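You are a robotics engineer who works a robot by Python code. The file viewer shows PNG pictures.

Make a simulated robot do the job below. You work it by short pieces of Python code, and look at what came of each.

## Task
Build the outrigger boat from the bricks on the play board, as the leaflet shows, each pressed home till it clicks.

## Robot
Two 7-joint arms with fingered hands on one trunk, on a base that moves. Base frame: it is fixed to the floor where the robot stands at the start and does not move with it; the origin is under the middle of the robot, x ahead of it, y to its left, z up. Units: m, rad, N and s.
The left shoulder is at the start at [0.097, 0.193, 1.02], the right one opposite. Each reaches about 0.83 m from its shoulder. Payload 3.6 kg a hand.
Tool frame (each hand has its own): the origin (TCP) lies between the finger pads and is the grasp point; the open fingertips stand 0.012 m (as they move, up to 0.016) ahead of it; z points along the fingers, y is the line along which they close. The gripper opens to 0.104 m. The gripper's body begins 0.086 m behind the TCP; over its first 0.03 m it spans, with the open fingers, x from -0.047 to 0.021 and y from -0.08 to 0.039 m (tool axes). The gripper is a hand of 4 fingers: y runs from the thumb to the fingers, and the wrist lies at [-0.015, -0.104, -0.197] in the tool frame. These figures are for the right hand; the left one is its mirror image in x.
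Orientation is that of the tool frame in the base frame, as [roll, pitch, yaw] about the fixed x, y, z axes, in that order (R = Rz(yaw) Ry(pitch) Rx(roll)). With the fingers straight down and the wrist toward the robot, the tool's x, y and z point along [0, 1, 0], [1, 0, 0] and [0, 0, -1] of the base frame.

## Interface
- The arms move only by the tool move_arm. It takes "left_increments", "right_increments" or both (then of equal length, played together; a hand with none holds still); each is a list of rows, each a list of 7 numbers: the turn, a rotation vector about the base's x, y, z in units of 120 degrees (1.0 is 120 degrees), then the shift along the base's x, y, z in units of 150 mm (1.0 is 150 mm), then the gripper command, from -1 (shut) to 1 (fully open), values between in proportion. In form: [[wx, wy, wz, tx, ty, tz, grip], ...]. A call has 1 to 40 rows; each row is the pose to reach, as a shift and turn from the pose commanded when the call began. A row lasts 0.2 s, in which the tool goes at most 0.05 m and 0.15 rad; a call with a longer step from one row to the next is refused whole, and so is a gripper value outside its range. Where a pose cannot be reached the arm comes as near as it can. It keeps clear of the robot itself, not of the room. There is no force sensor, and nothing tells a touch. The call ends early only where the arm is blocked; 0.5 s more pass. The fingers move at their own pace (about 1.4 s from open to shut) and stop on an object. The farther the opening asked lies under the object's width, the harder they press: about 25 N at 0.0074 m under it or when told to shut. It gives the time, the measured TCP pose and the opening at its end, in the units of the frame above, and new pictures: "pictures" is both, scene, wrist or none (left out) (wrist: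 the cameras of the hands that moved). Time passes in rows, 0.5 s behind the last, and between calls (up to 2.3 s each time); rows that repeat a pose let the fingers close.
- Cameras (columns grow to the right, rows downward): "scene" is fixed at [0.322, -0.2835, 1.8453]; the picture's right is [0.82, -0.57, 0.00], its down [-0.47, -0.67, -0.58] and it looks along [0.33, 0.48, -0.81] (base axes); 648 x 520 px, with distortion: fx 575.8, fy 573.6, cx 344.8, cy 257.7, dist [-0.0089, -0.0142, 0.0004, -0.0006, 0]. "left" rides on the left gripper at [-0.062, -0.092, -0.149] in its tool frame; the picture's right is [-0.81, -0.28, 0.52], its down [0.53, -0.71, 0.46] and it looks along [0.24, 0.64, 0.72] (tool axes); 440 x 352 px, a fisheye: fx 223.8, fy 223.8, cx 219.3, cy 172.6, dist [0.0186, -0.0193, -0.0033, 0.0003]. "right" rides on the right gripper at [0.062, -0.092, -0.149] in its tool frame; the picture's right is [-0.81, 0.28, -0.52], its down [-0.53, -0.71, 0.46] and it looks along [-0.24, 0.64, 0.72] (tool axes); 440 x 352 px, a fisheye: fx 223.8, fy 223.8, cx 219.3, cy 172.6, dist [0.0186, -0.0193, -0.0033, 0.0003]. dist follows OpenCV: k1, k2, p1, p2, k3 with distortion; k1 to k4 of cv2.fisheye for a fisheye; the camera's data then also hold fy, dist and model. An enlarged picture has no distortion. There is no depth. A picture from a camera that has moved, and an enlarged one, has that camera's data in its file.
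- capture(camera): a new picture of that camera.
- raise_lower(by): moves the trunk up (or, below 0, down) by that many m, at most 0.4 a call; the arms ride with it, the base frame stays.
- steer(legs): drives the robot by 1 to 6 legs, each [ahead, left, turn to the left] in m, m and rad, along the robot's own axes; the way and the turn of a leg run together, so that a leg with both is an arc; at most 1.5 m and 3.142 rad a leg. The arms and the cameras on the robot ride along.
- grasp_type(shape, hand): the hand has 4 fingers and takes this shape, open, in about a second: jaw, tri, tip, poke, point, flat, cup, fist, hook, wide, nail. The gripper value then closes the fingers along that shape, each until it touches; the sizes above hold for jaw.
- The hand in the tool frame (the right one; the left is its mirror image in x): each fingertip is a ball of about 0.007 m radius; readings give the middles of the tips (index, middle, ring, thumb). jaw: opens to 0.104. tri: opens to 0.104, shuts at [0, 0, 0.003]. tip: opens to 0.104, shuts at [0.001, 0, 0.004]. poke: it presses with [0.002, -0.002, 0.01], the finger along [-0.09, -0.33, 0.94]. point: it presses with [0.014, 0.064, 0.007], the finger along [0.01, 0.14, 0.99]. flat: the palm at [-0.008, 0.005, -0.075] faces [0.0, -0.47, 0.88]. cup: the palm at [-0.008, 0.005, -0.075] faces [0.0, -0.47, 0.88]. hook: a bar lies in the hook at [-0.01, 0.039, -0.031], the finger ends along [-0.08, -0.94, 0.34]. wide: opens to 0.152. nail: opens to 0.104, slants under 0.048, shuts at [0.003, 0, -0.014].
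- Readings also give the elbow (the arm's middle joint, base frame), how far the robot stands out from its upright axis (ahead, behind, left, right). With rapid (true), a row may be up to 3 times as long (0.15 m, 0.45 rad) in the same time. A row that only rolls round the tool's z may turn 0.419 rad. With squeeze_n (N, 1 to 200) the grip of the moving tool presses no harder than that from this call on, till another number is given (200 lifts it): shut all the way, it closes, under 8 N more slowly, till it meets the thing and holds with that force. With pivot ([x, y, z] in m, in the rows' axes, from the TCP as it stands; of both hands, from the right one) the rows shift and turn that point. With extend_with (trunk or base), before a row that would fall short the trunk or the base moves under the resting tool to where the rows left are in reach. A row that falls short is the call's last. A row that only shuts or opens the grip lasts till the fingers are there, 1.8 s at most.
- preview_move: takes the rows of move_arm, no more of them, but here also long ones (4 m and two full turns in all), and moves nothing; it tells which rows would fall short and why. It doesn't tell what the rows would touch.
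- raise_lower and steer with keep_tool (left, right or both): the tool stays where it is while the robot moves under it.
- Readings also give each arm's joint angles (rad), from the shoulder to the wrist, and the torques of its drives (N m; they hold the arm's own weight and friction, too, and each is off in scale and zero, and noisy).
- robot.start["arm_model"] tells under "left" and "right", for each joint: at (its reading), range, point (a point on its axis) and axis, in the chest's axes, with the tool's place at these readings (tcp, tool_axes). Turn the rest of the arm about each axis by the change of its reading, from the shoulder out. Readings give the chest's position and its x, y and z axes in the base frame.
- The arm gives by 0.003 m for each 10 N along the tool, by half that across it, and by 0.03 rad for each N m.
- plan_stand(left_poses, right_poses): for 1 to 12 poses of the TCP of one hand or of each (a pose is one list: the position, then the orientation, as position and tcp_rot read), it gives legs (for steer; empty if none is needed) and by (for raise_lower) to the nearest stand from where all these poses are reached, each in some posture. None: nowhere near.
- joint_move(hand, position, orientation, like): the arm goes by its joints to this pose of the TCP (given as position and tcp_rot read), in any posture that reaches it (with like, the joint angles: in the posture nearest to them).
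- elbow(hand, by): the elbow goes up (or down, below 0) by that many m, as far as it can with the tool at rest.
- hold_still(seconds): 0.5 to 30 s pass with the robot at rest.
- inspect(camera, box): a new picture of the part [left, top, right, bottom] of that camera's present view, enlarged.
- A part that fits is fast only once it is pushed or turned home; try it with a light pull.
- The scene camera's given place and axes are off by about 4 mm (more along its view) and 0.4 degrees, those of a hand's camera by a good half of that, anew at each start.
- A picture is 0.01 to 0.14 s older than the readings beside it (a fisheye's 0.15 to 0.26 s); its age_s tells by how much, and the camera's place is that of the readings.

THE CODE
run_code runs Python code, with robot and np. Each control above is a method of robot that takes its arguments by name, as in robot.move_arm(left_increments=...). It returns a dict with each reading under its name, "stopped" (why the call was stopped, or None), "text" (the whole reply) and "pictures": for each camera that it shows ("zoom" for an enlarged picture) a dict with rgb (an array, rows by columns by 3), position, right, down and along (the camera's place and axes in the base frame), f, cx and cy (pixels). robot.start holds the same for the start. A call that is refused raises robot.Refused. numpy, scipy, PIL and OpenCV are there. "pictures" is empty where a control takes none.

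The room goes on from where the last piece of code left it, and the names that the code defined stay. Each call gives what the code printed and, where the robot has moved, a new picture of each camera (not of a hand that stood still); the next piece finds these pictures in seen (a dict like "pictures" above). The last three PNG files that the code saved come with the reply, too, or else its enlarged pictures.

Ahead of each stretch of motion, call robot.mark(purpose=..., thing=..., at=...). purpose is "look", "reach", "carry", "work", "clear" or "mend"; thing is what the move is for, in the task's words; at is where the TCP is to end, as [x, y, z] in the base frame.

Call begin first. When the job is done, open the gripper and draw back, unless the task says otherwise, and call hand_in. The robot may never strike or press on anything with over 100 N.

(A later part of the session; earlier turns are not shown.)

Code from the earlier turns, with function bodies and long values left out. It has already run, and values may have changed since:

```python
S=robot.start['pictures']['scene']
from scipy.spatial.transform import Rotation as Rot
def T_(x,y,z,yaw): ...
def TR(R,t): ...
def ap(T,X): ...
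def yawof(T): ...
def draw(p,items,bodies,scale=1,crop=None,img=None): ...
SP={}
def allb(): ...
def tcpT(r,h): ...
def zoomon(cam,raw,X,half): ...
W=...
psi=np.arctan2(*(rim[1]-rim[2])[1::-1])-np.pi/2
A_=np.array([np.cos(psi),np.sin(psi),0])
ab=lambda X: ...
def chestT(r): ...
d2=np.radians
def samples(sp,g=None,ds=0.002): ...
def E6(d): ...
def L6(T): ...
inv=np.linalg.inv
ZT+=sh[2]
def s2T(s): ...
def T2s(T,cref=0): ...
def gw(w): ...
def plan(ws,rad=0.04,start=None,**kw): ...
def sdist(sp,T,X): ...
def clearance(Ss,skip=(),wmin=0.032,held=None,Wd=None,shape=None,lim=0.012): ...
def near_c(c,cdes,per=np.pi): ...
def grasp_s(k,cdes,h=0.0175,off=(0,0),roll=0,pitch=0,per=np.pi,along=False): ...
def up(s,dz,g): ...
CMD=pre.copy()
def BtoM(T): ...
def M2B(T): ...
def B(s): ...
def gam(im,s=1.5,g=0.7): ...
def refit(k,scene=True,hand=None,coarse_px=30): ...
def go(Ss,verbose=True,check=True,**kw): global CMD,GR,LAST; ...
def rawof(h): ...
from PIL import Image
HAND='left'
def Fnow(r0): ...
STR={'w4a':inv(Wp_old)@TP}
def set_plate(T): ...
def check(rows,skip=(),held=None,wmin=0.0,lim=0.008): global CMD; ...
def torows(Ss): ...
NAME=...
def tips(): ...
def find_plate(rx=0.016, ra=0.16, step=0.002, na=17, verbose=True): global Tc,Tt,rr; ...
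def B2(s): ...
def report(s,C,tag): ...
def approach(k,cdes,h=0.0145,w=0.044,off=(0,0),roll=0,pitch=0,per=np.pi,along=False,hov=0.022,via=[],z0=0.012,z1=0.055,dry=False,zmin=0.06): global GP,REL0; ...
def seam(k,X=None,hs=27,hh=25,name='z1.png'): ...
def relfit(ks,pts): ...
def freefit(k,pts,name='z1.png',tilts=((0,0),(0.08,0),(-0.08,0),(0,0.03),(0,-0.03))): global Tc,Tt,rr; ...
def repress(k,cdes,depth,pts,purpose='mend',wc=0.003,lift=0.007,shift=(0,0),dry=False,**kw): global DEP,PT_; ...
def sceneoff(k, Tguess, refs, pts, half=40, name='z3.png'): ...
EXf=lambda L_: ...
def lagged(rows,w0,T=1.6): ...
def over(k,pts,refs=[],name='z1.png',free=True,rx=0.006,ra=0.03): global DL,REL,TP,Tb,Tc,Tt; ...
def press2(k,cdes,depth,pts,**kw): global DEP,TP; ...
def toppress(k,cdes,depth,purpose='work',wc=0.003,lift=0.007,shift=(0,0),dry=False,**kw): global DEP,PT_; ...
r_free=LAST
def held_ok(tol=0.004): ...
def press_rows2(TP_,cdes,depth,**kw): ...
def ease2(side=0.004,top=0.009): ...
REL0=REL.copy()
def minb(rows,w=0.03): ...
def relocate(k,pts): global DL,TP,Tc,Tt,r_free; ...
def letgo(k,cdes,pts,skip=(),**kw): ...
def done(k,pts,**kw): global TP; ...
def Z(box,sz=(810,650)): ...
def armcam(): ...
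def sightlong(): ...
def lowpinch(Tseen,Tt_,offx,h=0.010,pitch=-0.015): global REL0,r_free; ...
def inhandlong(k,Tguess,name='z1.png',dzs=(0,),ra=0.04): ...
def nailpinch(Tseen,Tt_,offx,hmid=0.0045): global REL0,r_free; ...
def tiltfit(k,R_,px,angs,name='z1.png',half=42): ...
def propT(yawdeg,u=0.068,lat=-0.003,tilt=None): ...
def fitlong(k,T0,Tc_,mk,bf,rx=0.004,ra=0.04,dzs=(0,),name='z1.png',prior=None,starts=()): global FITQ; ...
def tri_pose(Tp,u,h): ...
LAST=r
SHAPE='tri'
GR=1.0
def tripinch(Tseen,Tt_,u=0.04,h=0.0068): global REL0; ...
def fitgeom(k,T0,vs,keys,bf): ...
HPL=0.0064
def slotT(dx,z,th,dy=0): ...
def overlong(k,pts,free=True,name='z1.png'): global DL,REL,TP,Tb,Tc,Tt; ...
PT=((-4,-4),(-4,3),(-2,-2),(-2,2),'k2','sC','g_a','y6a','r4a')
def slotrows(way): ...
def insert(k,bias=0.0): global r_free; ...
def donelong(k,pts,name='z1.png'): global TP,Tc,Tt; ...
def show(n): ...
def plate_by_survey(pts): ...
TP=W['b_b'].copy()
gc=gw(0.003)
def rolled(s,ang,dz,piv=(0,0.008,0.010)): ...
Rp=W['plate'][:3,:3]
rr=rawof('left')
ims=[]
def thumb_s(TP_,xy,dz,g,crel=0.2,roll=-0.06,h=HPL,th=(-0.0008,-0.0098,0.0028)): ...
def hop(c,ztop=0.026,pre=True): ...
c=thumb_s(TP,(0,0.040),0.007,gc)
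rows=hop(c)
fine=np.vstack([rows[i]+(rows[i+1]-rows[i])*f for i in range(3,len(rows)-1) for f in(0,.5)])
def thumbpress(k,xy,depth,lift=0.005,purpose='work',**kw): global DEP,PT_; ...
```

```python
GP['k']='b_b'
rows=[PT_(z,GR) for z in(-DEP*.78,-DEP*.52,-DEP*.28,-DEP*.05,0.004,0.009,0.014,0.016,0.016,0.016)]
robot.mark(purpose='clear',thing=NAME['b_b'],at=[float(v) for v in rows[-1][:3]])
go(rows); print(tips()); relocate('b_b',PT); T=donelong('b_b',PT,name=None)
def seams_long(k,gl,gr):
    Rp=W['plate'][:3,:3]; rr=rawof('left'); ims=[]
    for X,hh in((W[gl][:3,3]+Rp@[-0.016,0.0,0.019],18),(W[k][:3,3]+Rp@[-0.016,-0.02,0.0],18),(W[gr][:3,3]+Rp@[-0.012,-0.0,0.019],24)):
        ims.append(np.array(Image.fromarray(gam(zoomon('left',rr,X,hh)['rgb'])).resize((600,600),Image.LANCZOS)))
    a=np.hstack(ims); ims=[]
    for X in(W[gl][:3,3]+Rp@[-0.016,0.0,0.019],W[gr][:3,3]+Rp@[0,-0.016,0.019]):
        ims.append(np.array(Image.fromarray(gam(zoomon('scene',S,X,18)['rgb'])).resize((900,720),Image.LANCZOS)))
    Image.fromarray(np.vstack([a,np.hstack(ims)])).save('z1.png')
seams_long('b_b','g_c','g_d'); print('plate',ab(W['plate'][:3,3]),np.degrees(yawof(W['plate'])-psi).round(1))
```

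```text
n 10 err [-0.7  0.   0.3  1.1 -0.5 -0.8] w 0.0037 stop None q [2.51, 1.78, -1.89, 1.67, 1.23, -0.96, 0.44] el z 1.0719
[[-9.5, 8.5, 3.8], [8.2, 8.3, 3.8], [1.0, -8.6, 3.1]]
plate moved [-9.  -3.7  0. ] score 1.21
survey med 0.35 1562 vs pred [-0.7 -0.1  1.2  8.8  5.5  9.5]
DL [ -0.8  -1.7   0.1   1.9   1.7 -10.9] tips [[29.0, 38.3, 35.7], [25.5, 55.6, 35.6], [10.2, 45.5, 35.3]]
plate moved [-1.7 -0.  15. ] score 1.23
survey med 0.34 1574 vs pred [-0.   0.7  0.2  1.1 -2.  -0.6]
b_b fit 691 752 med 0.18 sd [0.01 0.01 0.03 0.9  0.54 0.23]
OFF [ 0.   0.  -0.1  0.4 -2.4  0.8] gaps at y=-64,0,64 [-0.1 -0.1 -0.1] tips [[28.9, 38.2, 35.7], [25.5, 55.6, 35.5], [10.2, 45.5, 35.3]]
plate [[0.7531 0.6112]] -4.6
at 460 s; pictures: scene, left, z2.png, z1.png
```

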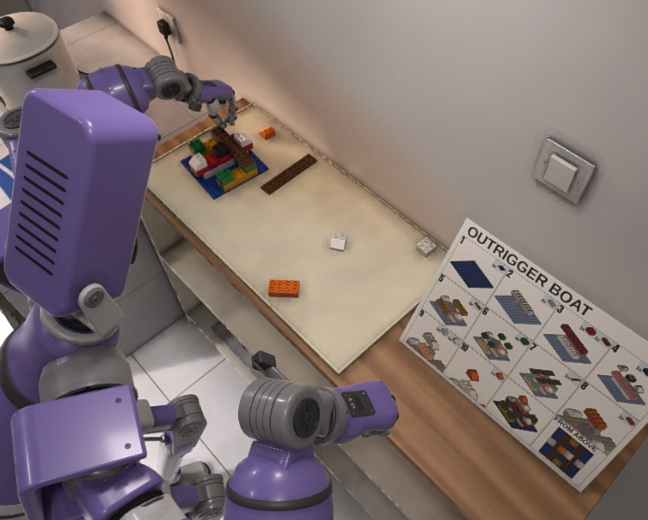

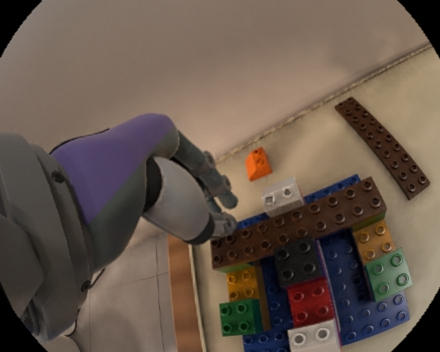

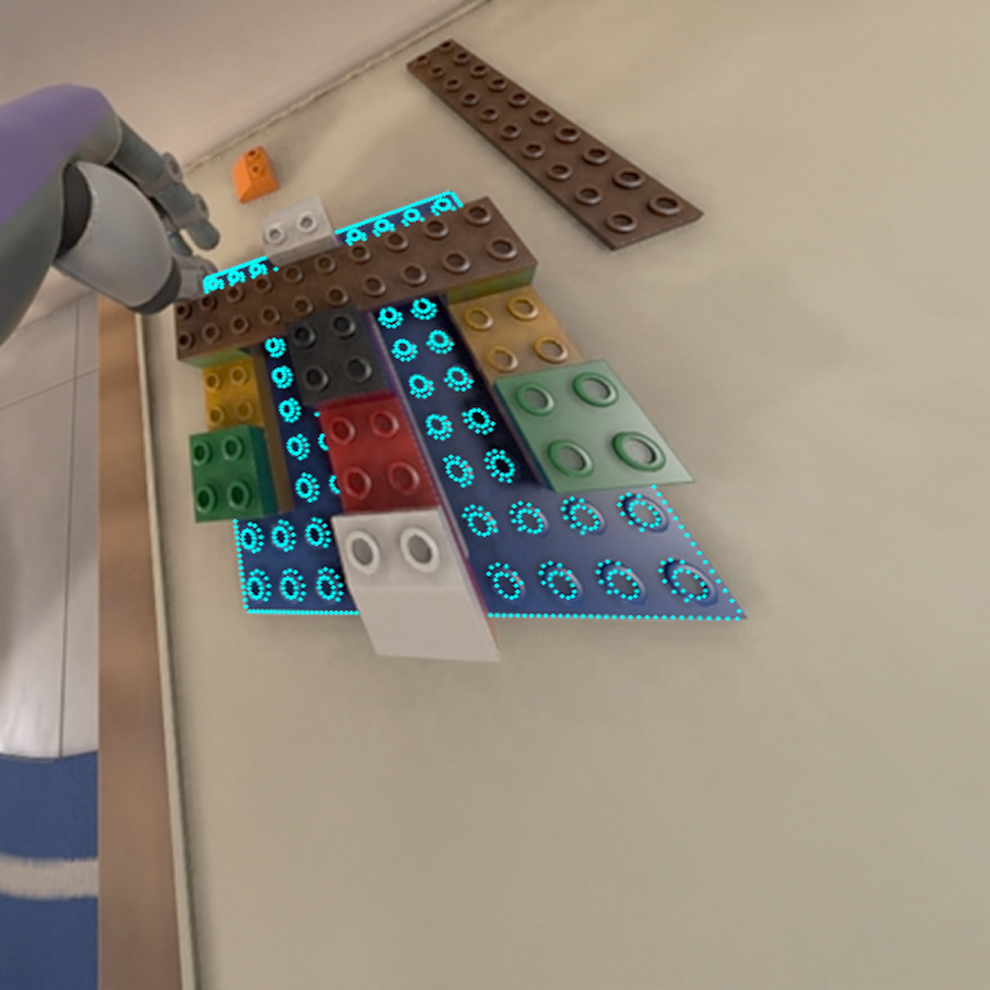

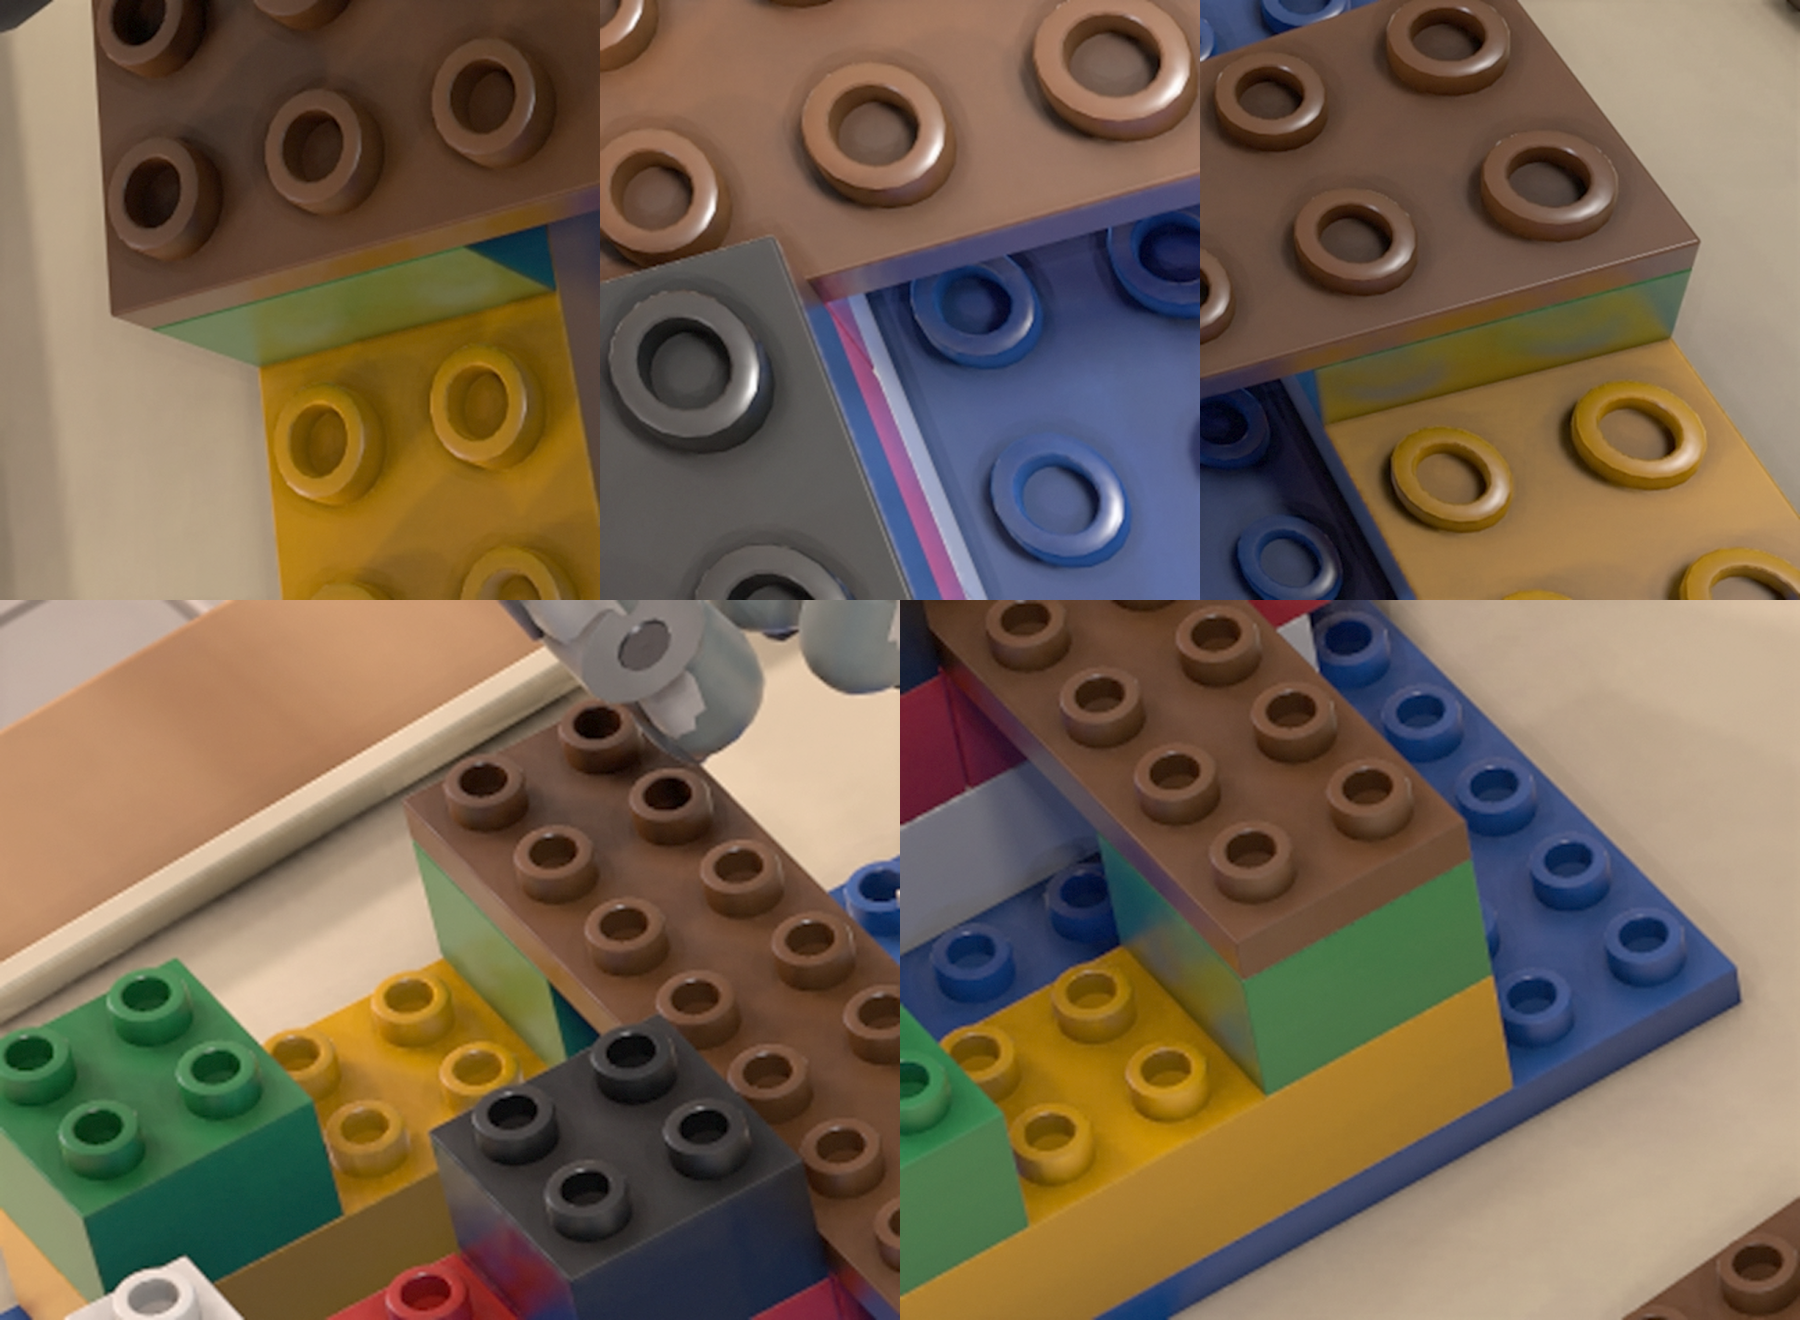

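```python
Tc_,Tt_,mk=armcam()
vs=refit('b_a',coarse_px=20)
if np.cos(yawof(W['b_a'])-psi)>0: W['b_a']=W['b_a']@T_(0,0,0,np.pi)
print('b_a',ab(W['b_a'][:3,3]),np.degrees(yawof(W['b_a'])-psi).round(1))
Image.fromarray(gam(draw(vs[0][0],[(SP['b_a'],W['b_a'])],allb(),1.3))).save('z1.png')
SH0=SHAPE; SHAPE='nail'
rows=approach('b_a',92,h=0.0105,w=0.0415,off=(0.031,0),hov=0.0095,z0=0.008,z1=0.08,zmin=0.09,dry=True)
SHAPE=SH0
C=chestT(LAST); report(rows[-1],C,'hover')
print(robot.preview_move(left_increments=torows(rows))['text'][:600])
```

```text
b_a moved [ 0.  -0.4  0. ] 0.26 522
b_a [[0.8524 0.4737]] -178.3
c 92 21 {'b_a': 4.7} every row is in reach
hover el 1.13 q1 2.4 mg 0.32 gap 0.092 | el 1.13 q1 2.4 mg 0.32 gap 0.092 | el 1.13 q1 2.4 mg 0.32 gap 0.092 | el 1.13 q1 2.4 mg 0.32 gap 0.092
every row is in reach
left fingertips at the last pose, as now bent (base frame): [[0.747, 0.601, 0.824], [0.73, 0.598, 0.824], [0.716, 0.58, 0.883], [0.741, 0.583, 0.825]]
at 460 s; pictures: scene, z1.png
```

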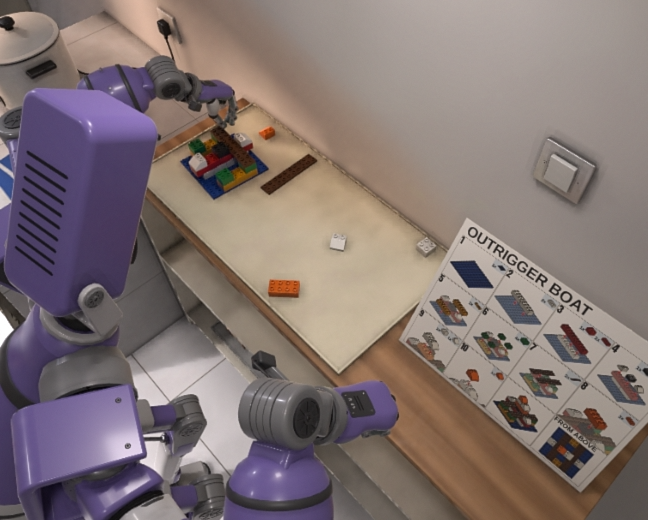

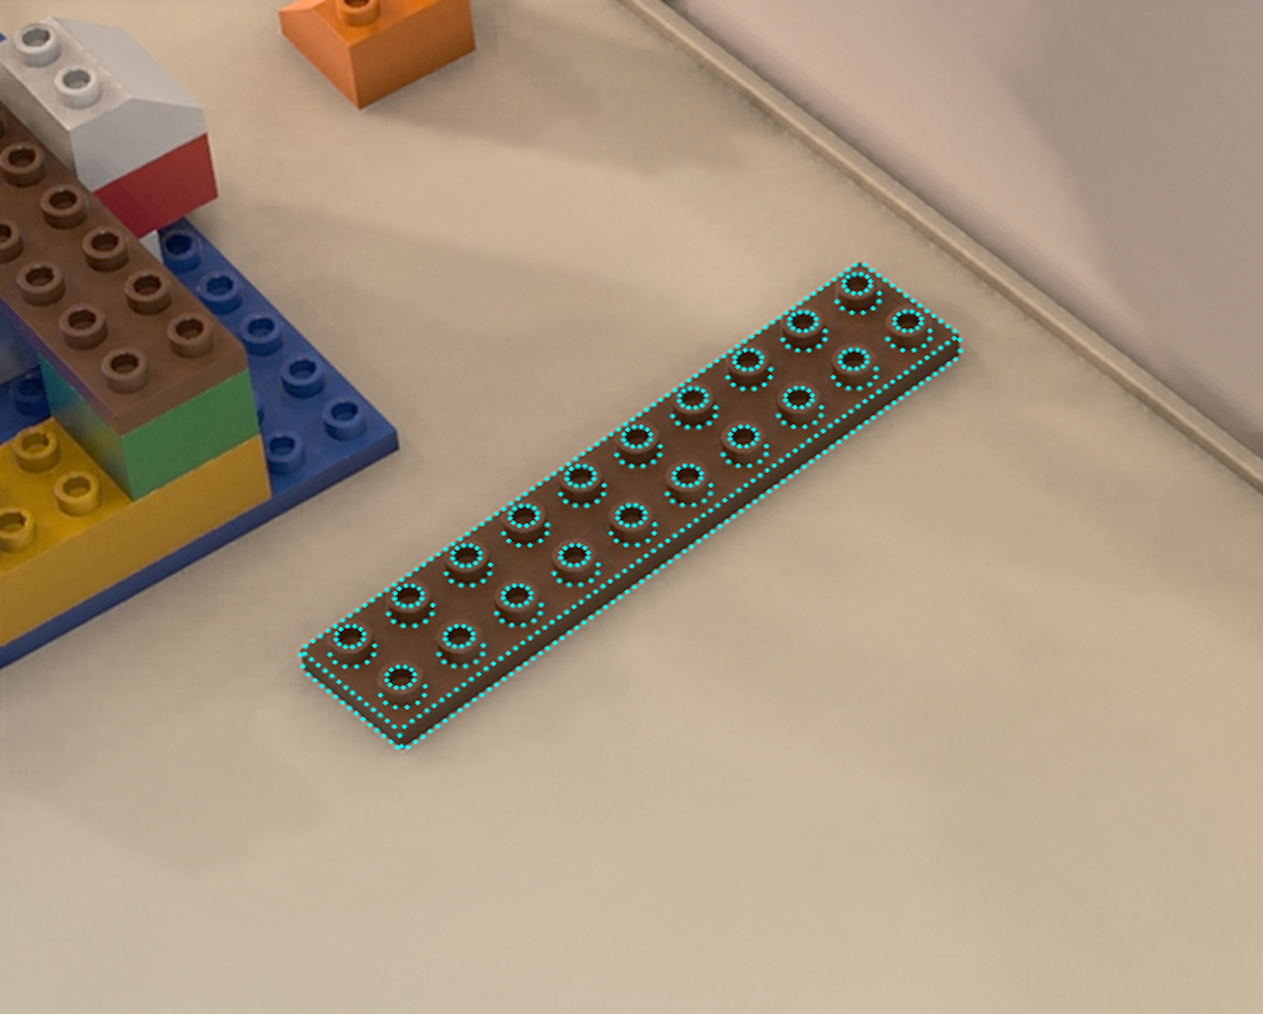

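```python
SHAPE='nail'
gm=grasp_s('b_a',92,-0.0097,(0.031,0)); print('at grasp',clearance([np.r_[gm,gw(0.0415)]],skip=['b_a'],wmin=0,lim=0.03))
robot.mark(purpose='reach',thing=NAME['b_a'],at=[float(v) for v in B(gm)[:3]])
LAST=robot.grasp_type(shape='nail',hand='left'); GR=1.0; print(LAST['stopped'],tips())
approach('b_a',92,h=0.0105,w=0.0415,off=(0.031,0),hov=0.0095,z0=0.008,z1=0.08,zmin=0.09)
print(tips()); Tseen,Tt_=sightlong()
```

```text
at grasp {'plate': 4.5, 'y6a': 18.4, 'g_d': 18.0, 'b_b': 18.1}
None [[-1.0, 57.4, 2.7], [8.4, -5.0, -45.4], [0.0, -58.8, 2.4]]
c 92 21 {'b_a': 4.7} every row is in reach
n 20 err [ 0.3  0.9 -0.   2.  -0.8 -4.6] w 0.0414 stop None q [2.2, 0.96, -1.87, 1.45, 1.22, -1.82, 2.44] el z 1.0958
[[-1.2, 27.8, -13.9], [9.1, -4.3, -46.9], [-1.5, -28.1, -14.6]]
b_a fit 588 708 med 0.21 sd [0.01 0.02 0.03 0.79 0.63 0.39]
seen vs model [ 0.5 -1.7 -0.   2.9 -1.1  3.5] tips [[30.6, -25.9, 34.5], [41.0, 6.5, 67.2], [30.3, 30.0, 34.7]]
at 465 s; pictures: scene, left, z1.png
```

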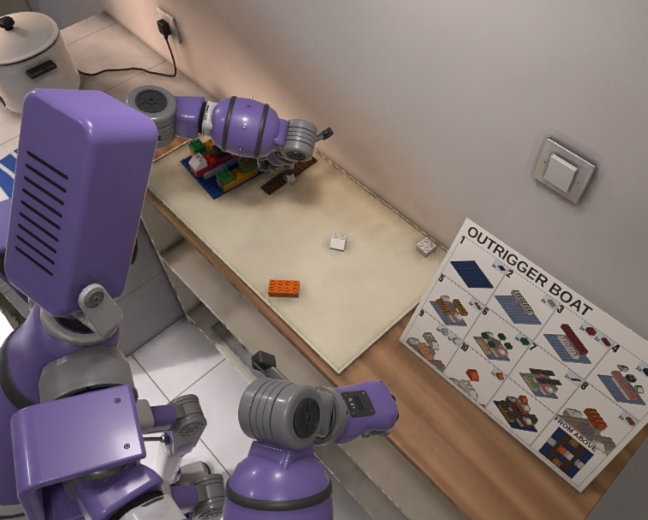

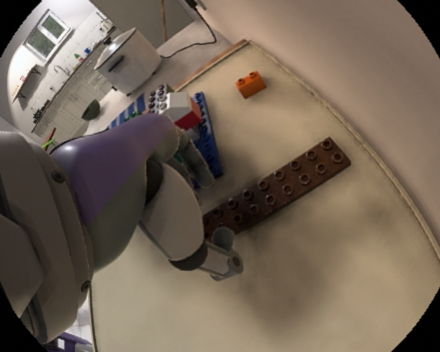

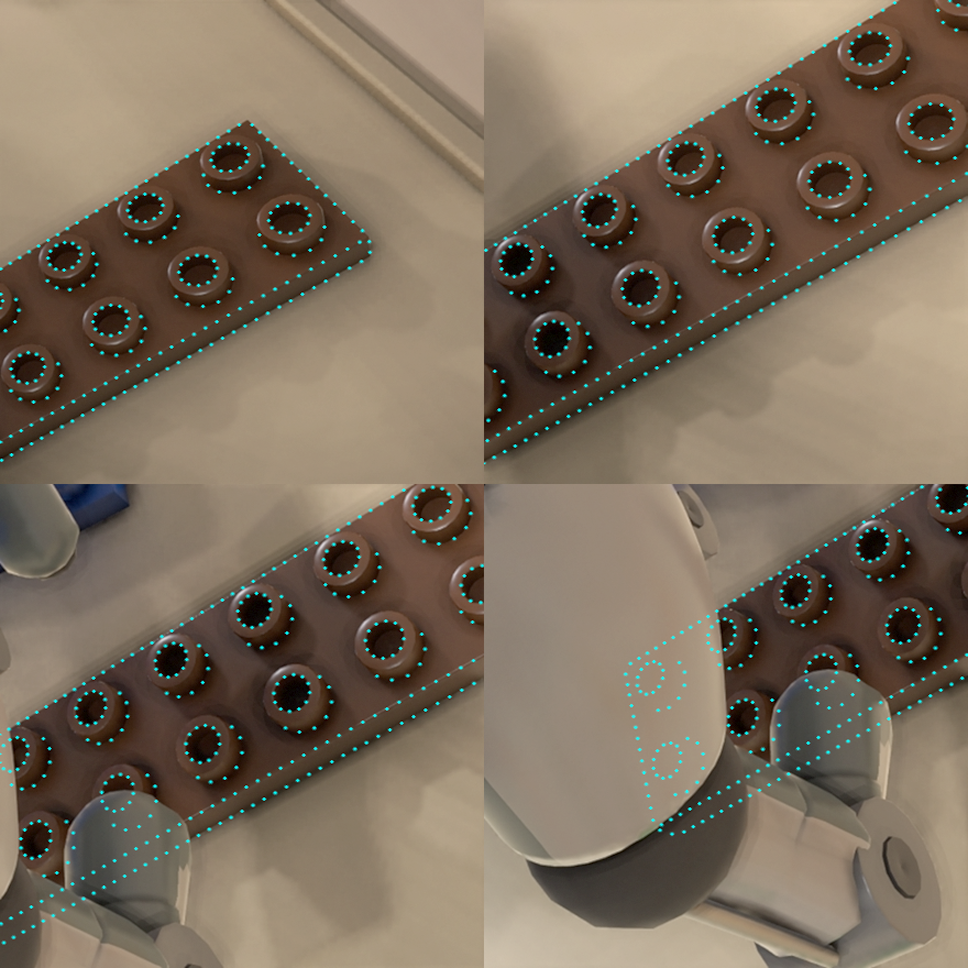

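```python
OFFX=0.018
nailpinch(Tseen,Tt_,OFFX)
print(LAST['left_width'])
REL=inhandlong('b_a',REL0)
```

```text
delta [ 11.9   4.6 -30.1   0.1   3.6   5. ]
n 10 err [ 0.9 -0.5  2.3  1.9 -0.4 -5.6] w 0.0288 stop None q [2.16, 0.92, -1.9, 1.35, 1.21, -1.74, 2.4] el z 1.083
F [-0.6  0.8  5. ] [[-1.9, 20.9, -14.8], [9.7, -3.7, -49.0], [-2.1, -22.1, -16.0]]
0.0288
b_a fit 355 464 med 0.19 sd [0.01 0.02 0.03 0.78 0.76 0.53]
in hand vs guess [  0.4   0.3   2.    3.8   0.5 -11.9] tips [[17.2, -21.6, 7.2], [28.5, 3.3, 41.3], [16.5, 21.4, 8.3]] ends z [-0.1  0.2]
at 467 s; pictures: scene, left, z1.png
```

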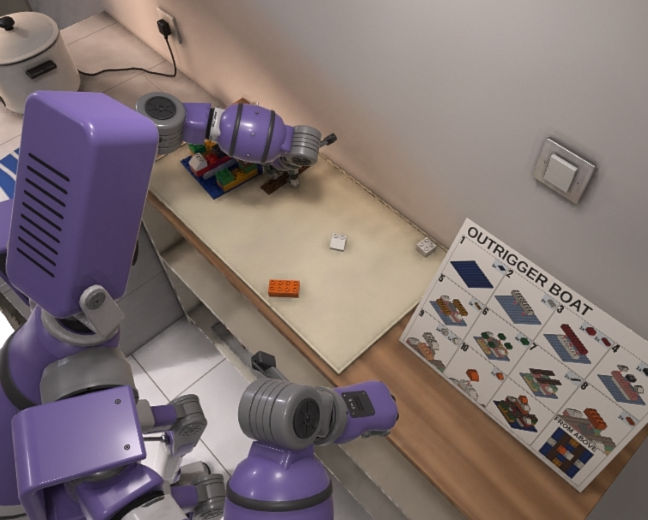

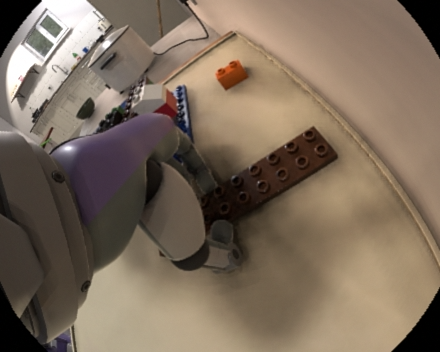

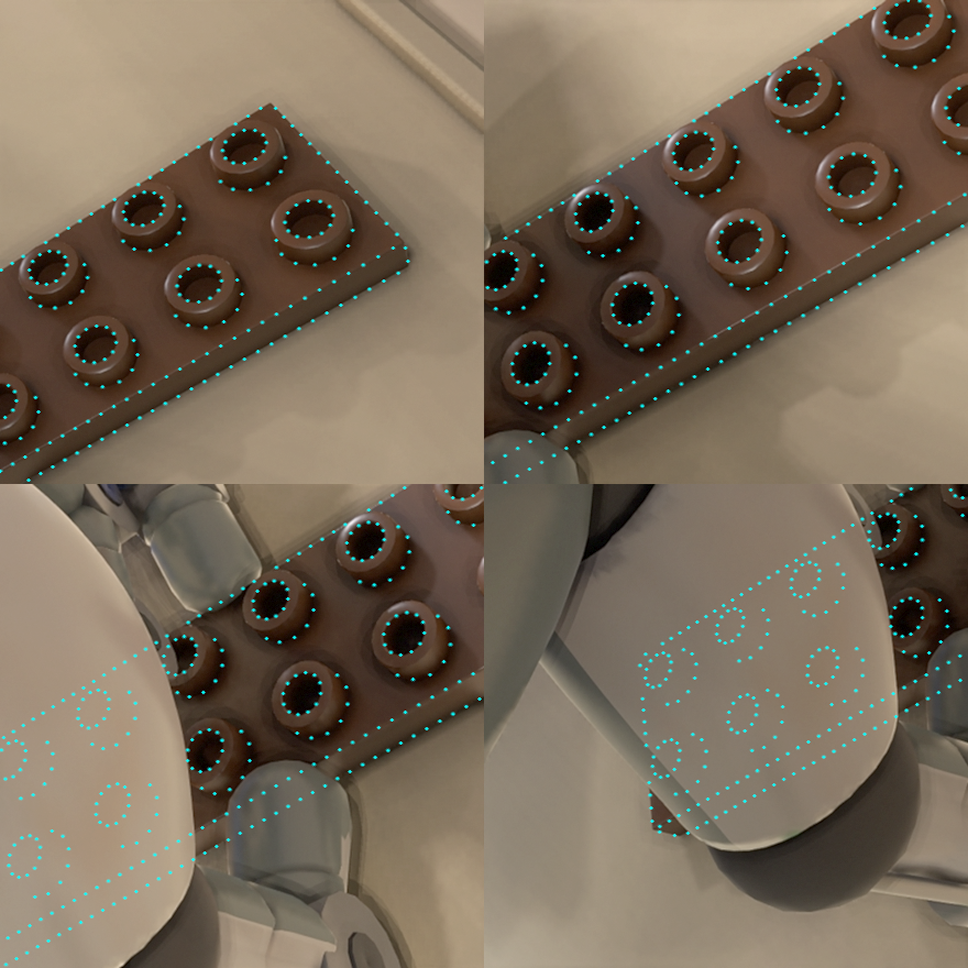

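```python
k='b_a'
Tl=BtoM(tcpT(LAST,'left'))@REL; zfar=ap(Tl,[-0.08,0,0])[2]; PX=0.017
def leanT(P,yw,t):
    R_=Rot.from_euler('ZY',[yw,-t]).as_matrix(); o=np.r_[P[:2],zfar+(0.08+PX)*np.sin(t)]-R_@[PX,0,0]; return TR(R_,o)
P0=ap(Tl,[PX,0,0]); y0=near_c(yawof(Tl),psi+np.pi,2*np.pi); y1=psi+d2(121)
def propP(back=0.0):
    stud=ap(W['plate'],[0.072,-0.072,0]); d=np.array([np.cos(y1),np.sin(y1),0]); n=np.array([d[1],-d[0],0])
    return stud-d*(0.070-PX+back)+n*0.003
P1=propP(0.016)
sm=lambda f:np.clip(f,0,1)**2*(3-2*np.clip(f,0,1))
Ts=[leanT(P0,y0,t) for t in(0.0,0.03,0.065,0.095)]
N=12
for i in range(1,N+1):
    f=i/N; g_=0.75*sm(f)+0.25*f; Ts.append(leanT(P0+(P1-P0)*sm((g_-0.25)/0.75),y0+(y1-y0)*g_,0.115))
Ts+=[Ts[-1]]*2
rows=[B(np.r_[T2s(T@inv(REL),CMD[3]),-1]) for T in Ts]
Ph=samples(SP[k])[0]
for T,s in zip(Ts,rows):
    X=ap(T,Ph); print('maxa %.3f'%(X@A_).max(),{j:round(float(sdist(SP[j],W[j],X).min()*1e3),1) for j in('plate','y6a')},clearance([np.r_[T2s(BtoM(s2T(s)),s[3]),gw(0.029)]],skip=[k,'plate'],wmin=0,lim=0.02),((s-np.r_[CMD,GR])*1e3).round(0)[:6])
print(check(rows)[2])
```

```text
maxa 0.934 {'plate': 35.7, 'y6a': 38.9} {'g_d': 19.1, 'b_b': 18.5} [ 1. -0.  2.  2. -3. -9.]
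maxa 0.934 {'plate': 35.7, 'y6a': 38.9} {'b_b': 19.3} [ 1. -1.  5.  2. 27. -9.]
maxa 0.934 {'plate': 35.7, 'y6a': 38.9} {'wall': 15.9} [  0.  -1.   8.   2.  62. -10.]
maxa 0.934 {'plate': 35.8, 'y6a': 38.9} {'wall': 11.8} [  0.  -1.  11.   2.  92. -10.]
maxa 0.934 {'plate': 35.8, 'y6a': 37.3} {'wall': 12.6} [  0.  -1.  13. -35. 112. -10.]
maxa 0.934 {'plate': 35.0, 'y6a': 34.4} {'wall': 18.7} [   0.   -0.   13. -100.  112.  -10.]
maxa 0.934 {'plate': 31.4, 'y6a': 29.0} {} [   0.   -0.   13. -187.  112.  -10.]
maxa 0.934 {'plate': 25.9, 'y6a': 22.9} {} [   0.    0.   13. -290.  112.  -10.]
maxa 0.934 {'plate': 20.2, 'y6a': 16.2} {} [   2.    1.   13. -404.  112.  -10.]
maxa 0.934 {'plate': 15.2, 'y6a': 9.5} {} [   6.    2.   13. -523.  112.  -10.]
maxa 0.934 {'plate': 10.4, 'y6a': 10.8} {} [  10.    3.   13. -642.  112.  -10.]
maxa 0.933 {'plate': 7.6, 'y6a': 14.8} {} [  15.    5.   13. -756.  112.  -10.]
maxa 0.930 {'plate': 7.6, 'y6a': 16.5} {} [  19.    6.   13. -859.  112.  -10.]
maxa 0.927 {'plate': 7.7, 'y6a': 16.8} {} [  21.    6.   13. -946.  112.  -10.]
maxa 0.923 {'plate': 7.9, 'y6a': 17.8} {} [   22.     7.    13. -1011.   112.   -10.]
maxa 0.921 {'plate': 7.8, 'y6a': 18.7} {} [   22.     7.    13. -1048.   112.   -10.]
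maxa 0.921 {'plate': 7.8, 'y6a': 18.7} {} [   22.     7.    13. -1048.   112.   -10.]
maxa 0.921 {'plate': 7.8, 'y6a': 18.7} {} [   22.     7.    13. -1048.   112.   -10.]
every row is in reach
at 467 s; pictures: scene
```

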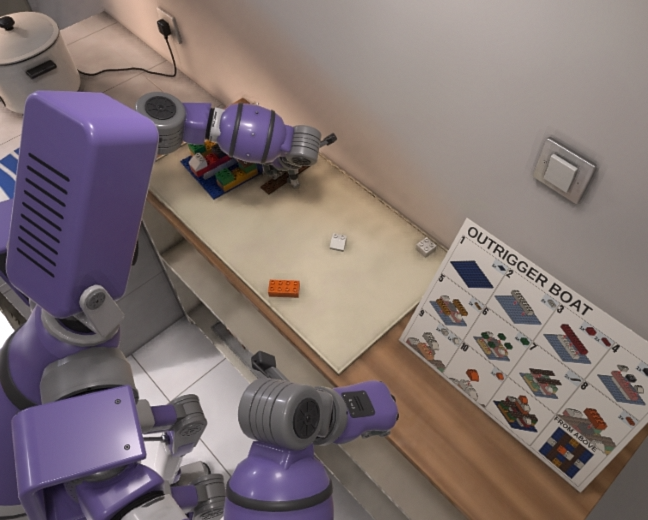

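```python
Ts=[leanT(P0,y0,0.0),leanT(P0,y0,0.03)]
N=13
for i in range(1,N+1):
    f=i/N; g_=0.8*sm(f)+0.2*f; Ts.append(leanT(P0+(P1-P0)*sm((g_-0.2)/0.8),y0+(y1-y0)*g_,min(0.115,0.03+0.03*i)))
Ts+=[Ts[-1]]*2
rows=[B(np.r_[T2s(T@inv(REL),CMD[3]),-1]) for T in Ts]
print(clearance([np.r_[T2s(BtoM(s2T(s)),s[3]),gw(0.029)] for s in rows],skip=[k,'plate'],wmin=0,lim=0.02))
robot.mark(purpose='carry',thing=NAME[k],at=[float(v) for v in rows[-1][:3]])
go(rows); print(tips())
R1=REL.copy(); REL=inhandlong(k,REL); print(FITQ)
```

```text
{'wall': 19.3, 'g_d': 19.1, 'b_b': 18.5}
n 17 err [ 0.1 -1.5 -0.   1.8  0.6 -3.3] w 0.0262 stop None q [2.27, 1.15, -1.99, 1.65, 0.91, -1.31, 1.56] el z 1.0987
[[-2.2, 20.2, -15.1], [9.6, -2.9, -57.0], [-3.2, -22.5, -15.0]]
b_a fit 454 495 med 0.13 sd [0.01 0.02 0.03 0.71 0.7  0.48]
in hand vs guess [ -0.6  -0.9  -2.3 -20.8  23.3  22.8] tips [[16.8, -20.5, 9.8], [27.8, 1.7, 52.3], [16.2, 22.2, 10.4]] ends z [ 0.2 14.6]
0.13307256521759092
at 471 s; pictures: scene, left, z1.png
```

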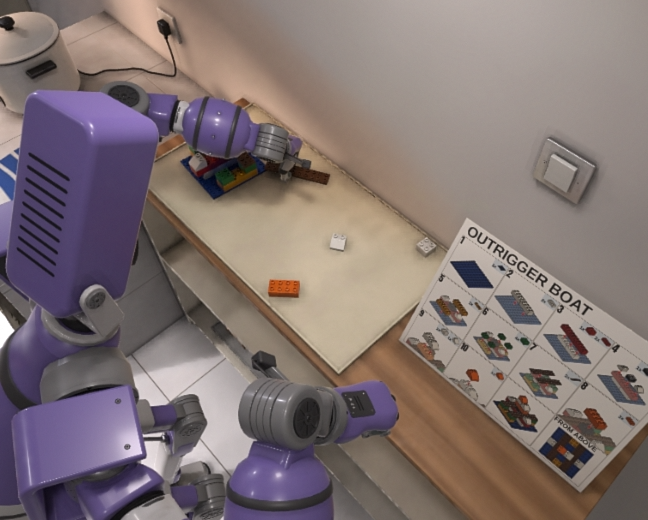

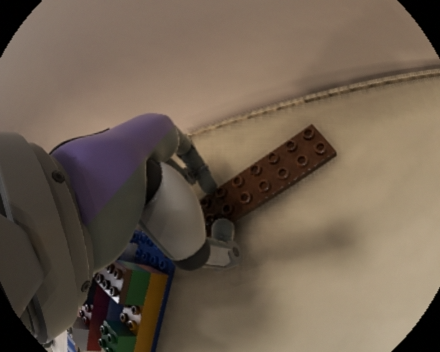

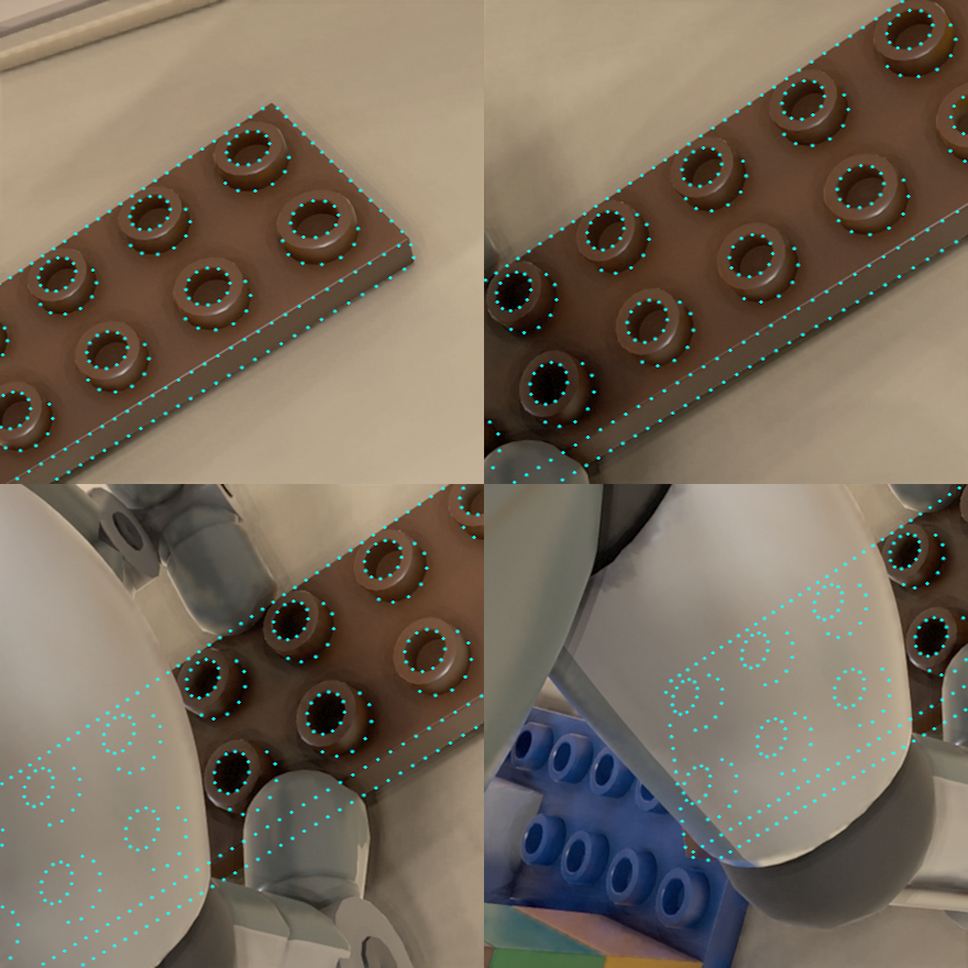

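```python
W[k]=BtoM(tcpT(LAST,'left'))@REL; Wp_=W['plate'].copy()
find_plate(rx=0.004,ra=0.02,step=0.001,na=5)
if np.abs(L6(inv(Wp_)@W['plate'])[:2]).max()>0.0035: set_plate(Wp_); print('kept')
Tl=W[k].copy(); zfar=ap(Tl,[-0.08,0,0])[2]; Pa=ap(Tl,[PX,0,0]); ya=near_c(yawof(Tl),y1,2*np.pi); Pb=propP(0.0); ta=np.arcsin(Tl[2,0])
print(((Pb-Pa)[:2]*1e3).round(1),np.degrees(ya-y1).round(1),ta)
roll0=Rot.from_matrix(leanT(Pa,ya,ta)[:3,:3].T@Tl[:3,:3]).as_rotvec()[0]; print('roll',roll0)
Ts=[leanT(Pa+(Pb-Pa)*f,ya+(y1-ya)*f,t)@E6(np.array([0,0,0,roll0*(1-f),0,0])) for f,t in((0.1,0.102),(0.4,0.106),(0.75,0.104),(0.95,0.096),(1,0.085),(1,0.074),(1,0.068),(1,0.068),(1,0.068))]
M=inv(M2B(Tl))@s2T(CMD)
rows=[np.r_[T2s(M2B(T)@M,CMD[3]),-1] for T in Ts]
print([round(float(sdist(SP['y6a'],W['y6a'],ap(T,Ph)).min()*1e3),1) for T in Ts])
robot.mark(purpose='carry',thing=NAME[k],at=[float(v) for v in rows[-1][:3]])
go(rows); print(tips())
REL=inhandlong(k,REL); T=BtoM(tcpT(LAST,'left'))@REL
print('end in base plate frame',(ap(inv(W['plate'])@T,np.array([[.08,-.0157,0],[.08,0,0],[.08,.0157,0]]))*1e3).round(1).tolist())
```

```text
plate moved [ 0.  -1.5 -5. ] score 1.08
[-11.2  11.8] 1.4 0.09200633730353339
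roll -0.026452084022895315
[17.6, 14.2, 10.9, 9.0, 8.5, 8.5, 8.5, 8.5, 8.5]
n 9 err [ 1.5  0.4  1.8 -1.3  2.9 -1.3] w 0.026 stop None q [2.26, 1.22, -1.97, 1.68, 0.92, -1.27, 1.51] el z 1.0952
[[-2.2, 20.2, -15.1], [9.6, -2.9, -57.0], [-2.2, -22.0, -13.4]]
b_a fit 446 499 med 0.16 sd [0.01 0.02 0.03 0.72 0.71 0.47]
in hand vs guess [ 0.4  0.2 -0.1 -5.6 -3.2 -6.9] tips [[16.5, -20.7, 9.7], [27.5, 1.4, 52.4], [16.7, 21.6, 9.0]] ends z [ 0.6 12. ]
end in base plate frame [[83.2, -50.8, 12.3], [70.4, -59.9, 12.2], [57.5, -68.9, 12.2]]
at 473 s; pictures: scene, left, z2.png, z1.png
```

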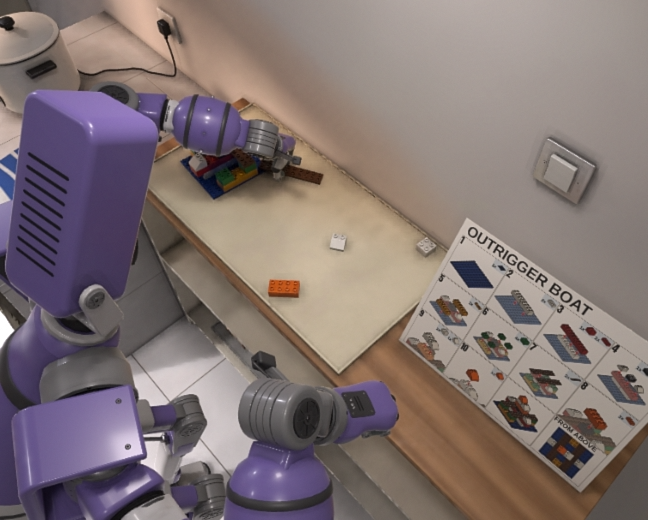

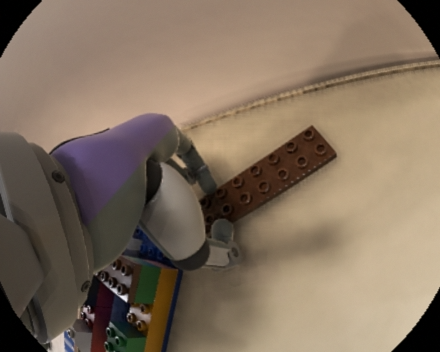

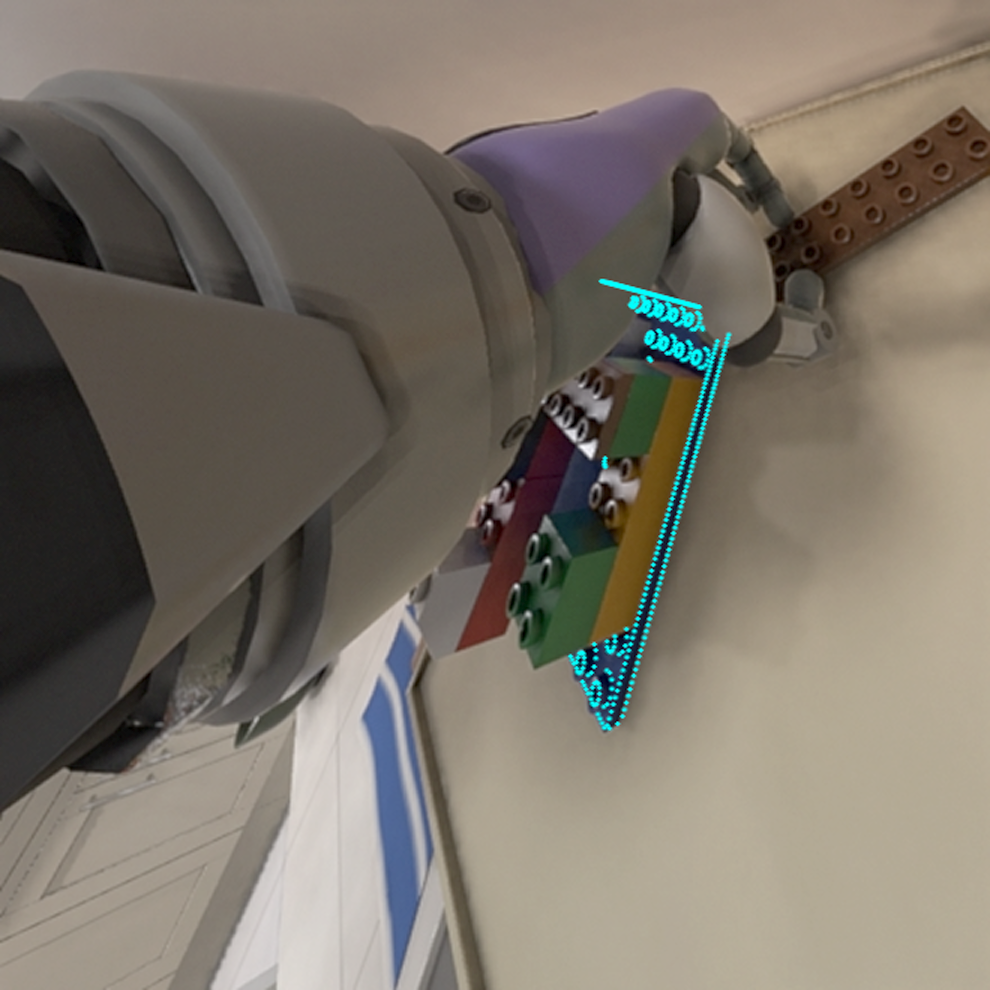

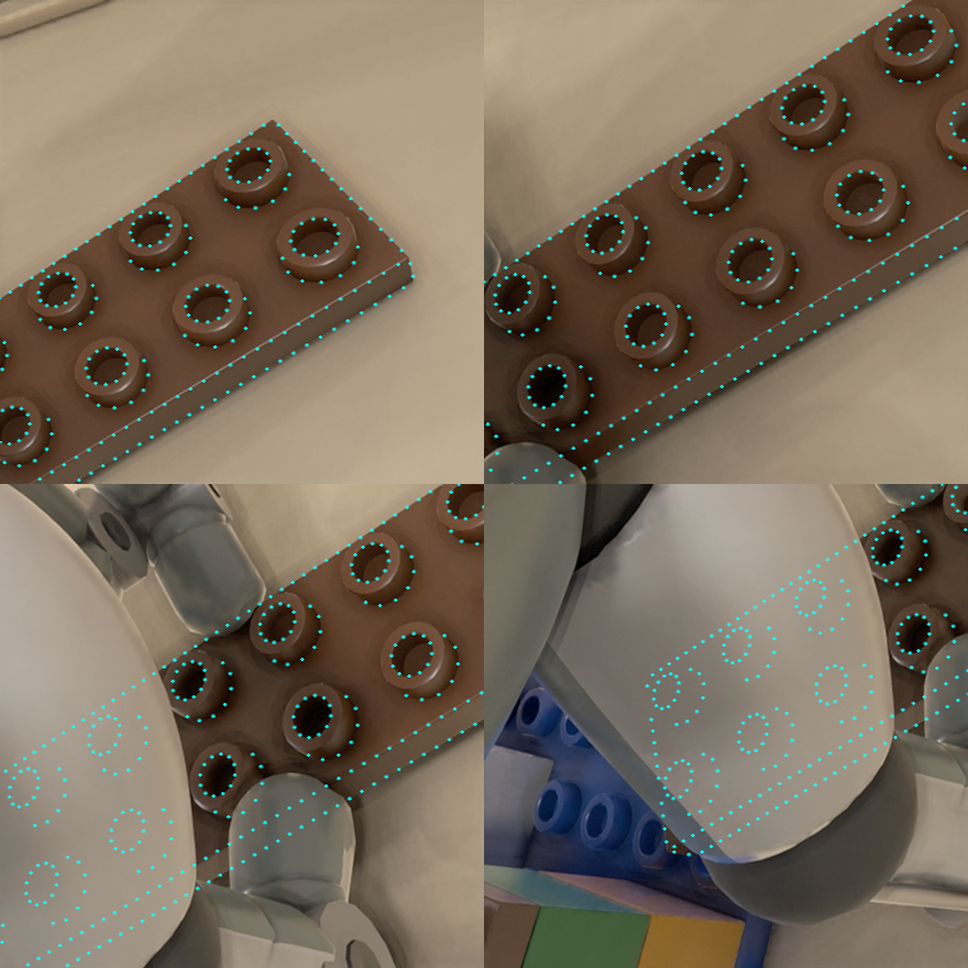

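```python
W[k]=T.copy(); Tg_=tri_pose(W[k],0.04,0.0068); g=np.r_[T2s(M2B(Tg_),CMD[3]),gw(0.043)]
for w_ in(0.104,0.07,0.043):
    print(w_,clearance([np.r_[T2s(T_(0,0,z,0)@Tg_,CMD[3]),gw(w_)] for z in((0.016,) if w_>0.05 else (0.016,0.008,0))],shape='tri',wmin=0,lim=0.02))
hv=up(g,0.016,gw(0.045)); c0=np.r_[CMD,gw(0.045)]
rows=[c0,up(c0,0.005,gw(0.045)),up(c0,0.015,gw(0.045))]; a=rows[-1]
rows+=[a+(hv-a)*f for f in(0.45,0.85,1.0)]
print(((hv-c0)*1e3).round(1),check(rows)[2])
robot.mark(purpose='reach',thing=NAME[k],at=[float(v) for v in g[:3]])
go(rows); print(tips())
LAST=robot.grasp_type(shape='tri',hand='left'); SHAPE='tri'; GR=1.0; print(LAST['stopped'],tips())
go([np.r_[CMD,gw(0.043)]]*3); print(tips())
Tc_,Tt_,mk=armcam(); Tseen=fitlong(k,W[k],Tc_,mk,lambda T:[(SP[k],T)]+[(SP[j],W[j]) for j in STR])
print('seen vs model',(L6(inv(W[k])@Tseen)*1e3).round(1),'ends z',((ap(Tseen,np.array([[-.08,0,0],[.08,0,0]]))[:,2]-ZT)*1e3).round(1),'tips',(ap(inv(Tseen)@Tt_,np.array(LAST[HAND+'_fingertips']))*1e3).round(1)[[0,1,3]].tolist())
```

```text
0.104 {}
0.07 {}
0.043 {'b_a': 5.3}
[-11.3  15.8  31.    2.9 -17.6 -42.3   0. ] every row is in reach
n 6 err [ 0.7 -0.9 -1.  -3.2  5.6  2.8] w 0.044 stop None q [2.35, 1.31, -1.98, 1.77, 0.89, -1.31, 1.48] el z 1.1018
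[[-0.8, 30.2, -13.7], [8.8, -3.4, -47.1], [-0.8, -29.7, -15.4]]
None [[-8.6, 57.3, 3.6], [9.1, 55.4, 4.4], [-0.7, -58.6, 2.6]]
n 3 err [ 0.9 -0.9 -1.  -2.2 -3.4 -0.2] w 0.0428 stop None q [2.35, 1.31, -1.98, 1.77, 0.88, -1.3, 1.48] el z 1.0979
[[-9.3, 28.4, 3.7], [9.2, 27.3, 4.6], [0.6, -28.9, 2.8]]
b_a fit 694 753 med 0.14 sd [0.01 0.02 0.03 0.69 0.61 0.37]
seen vs model [ 0.1  1.6 -0.2  5.   1.  -0. ] ends z [ 0.1 11.7] tips [[31.0, -29.9, 20.5], [49.5, -28.9, 19.5], [41.1, 27.3, 20.0]]
at 478 s; pictures: scene, left, z1.png
```

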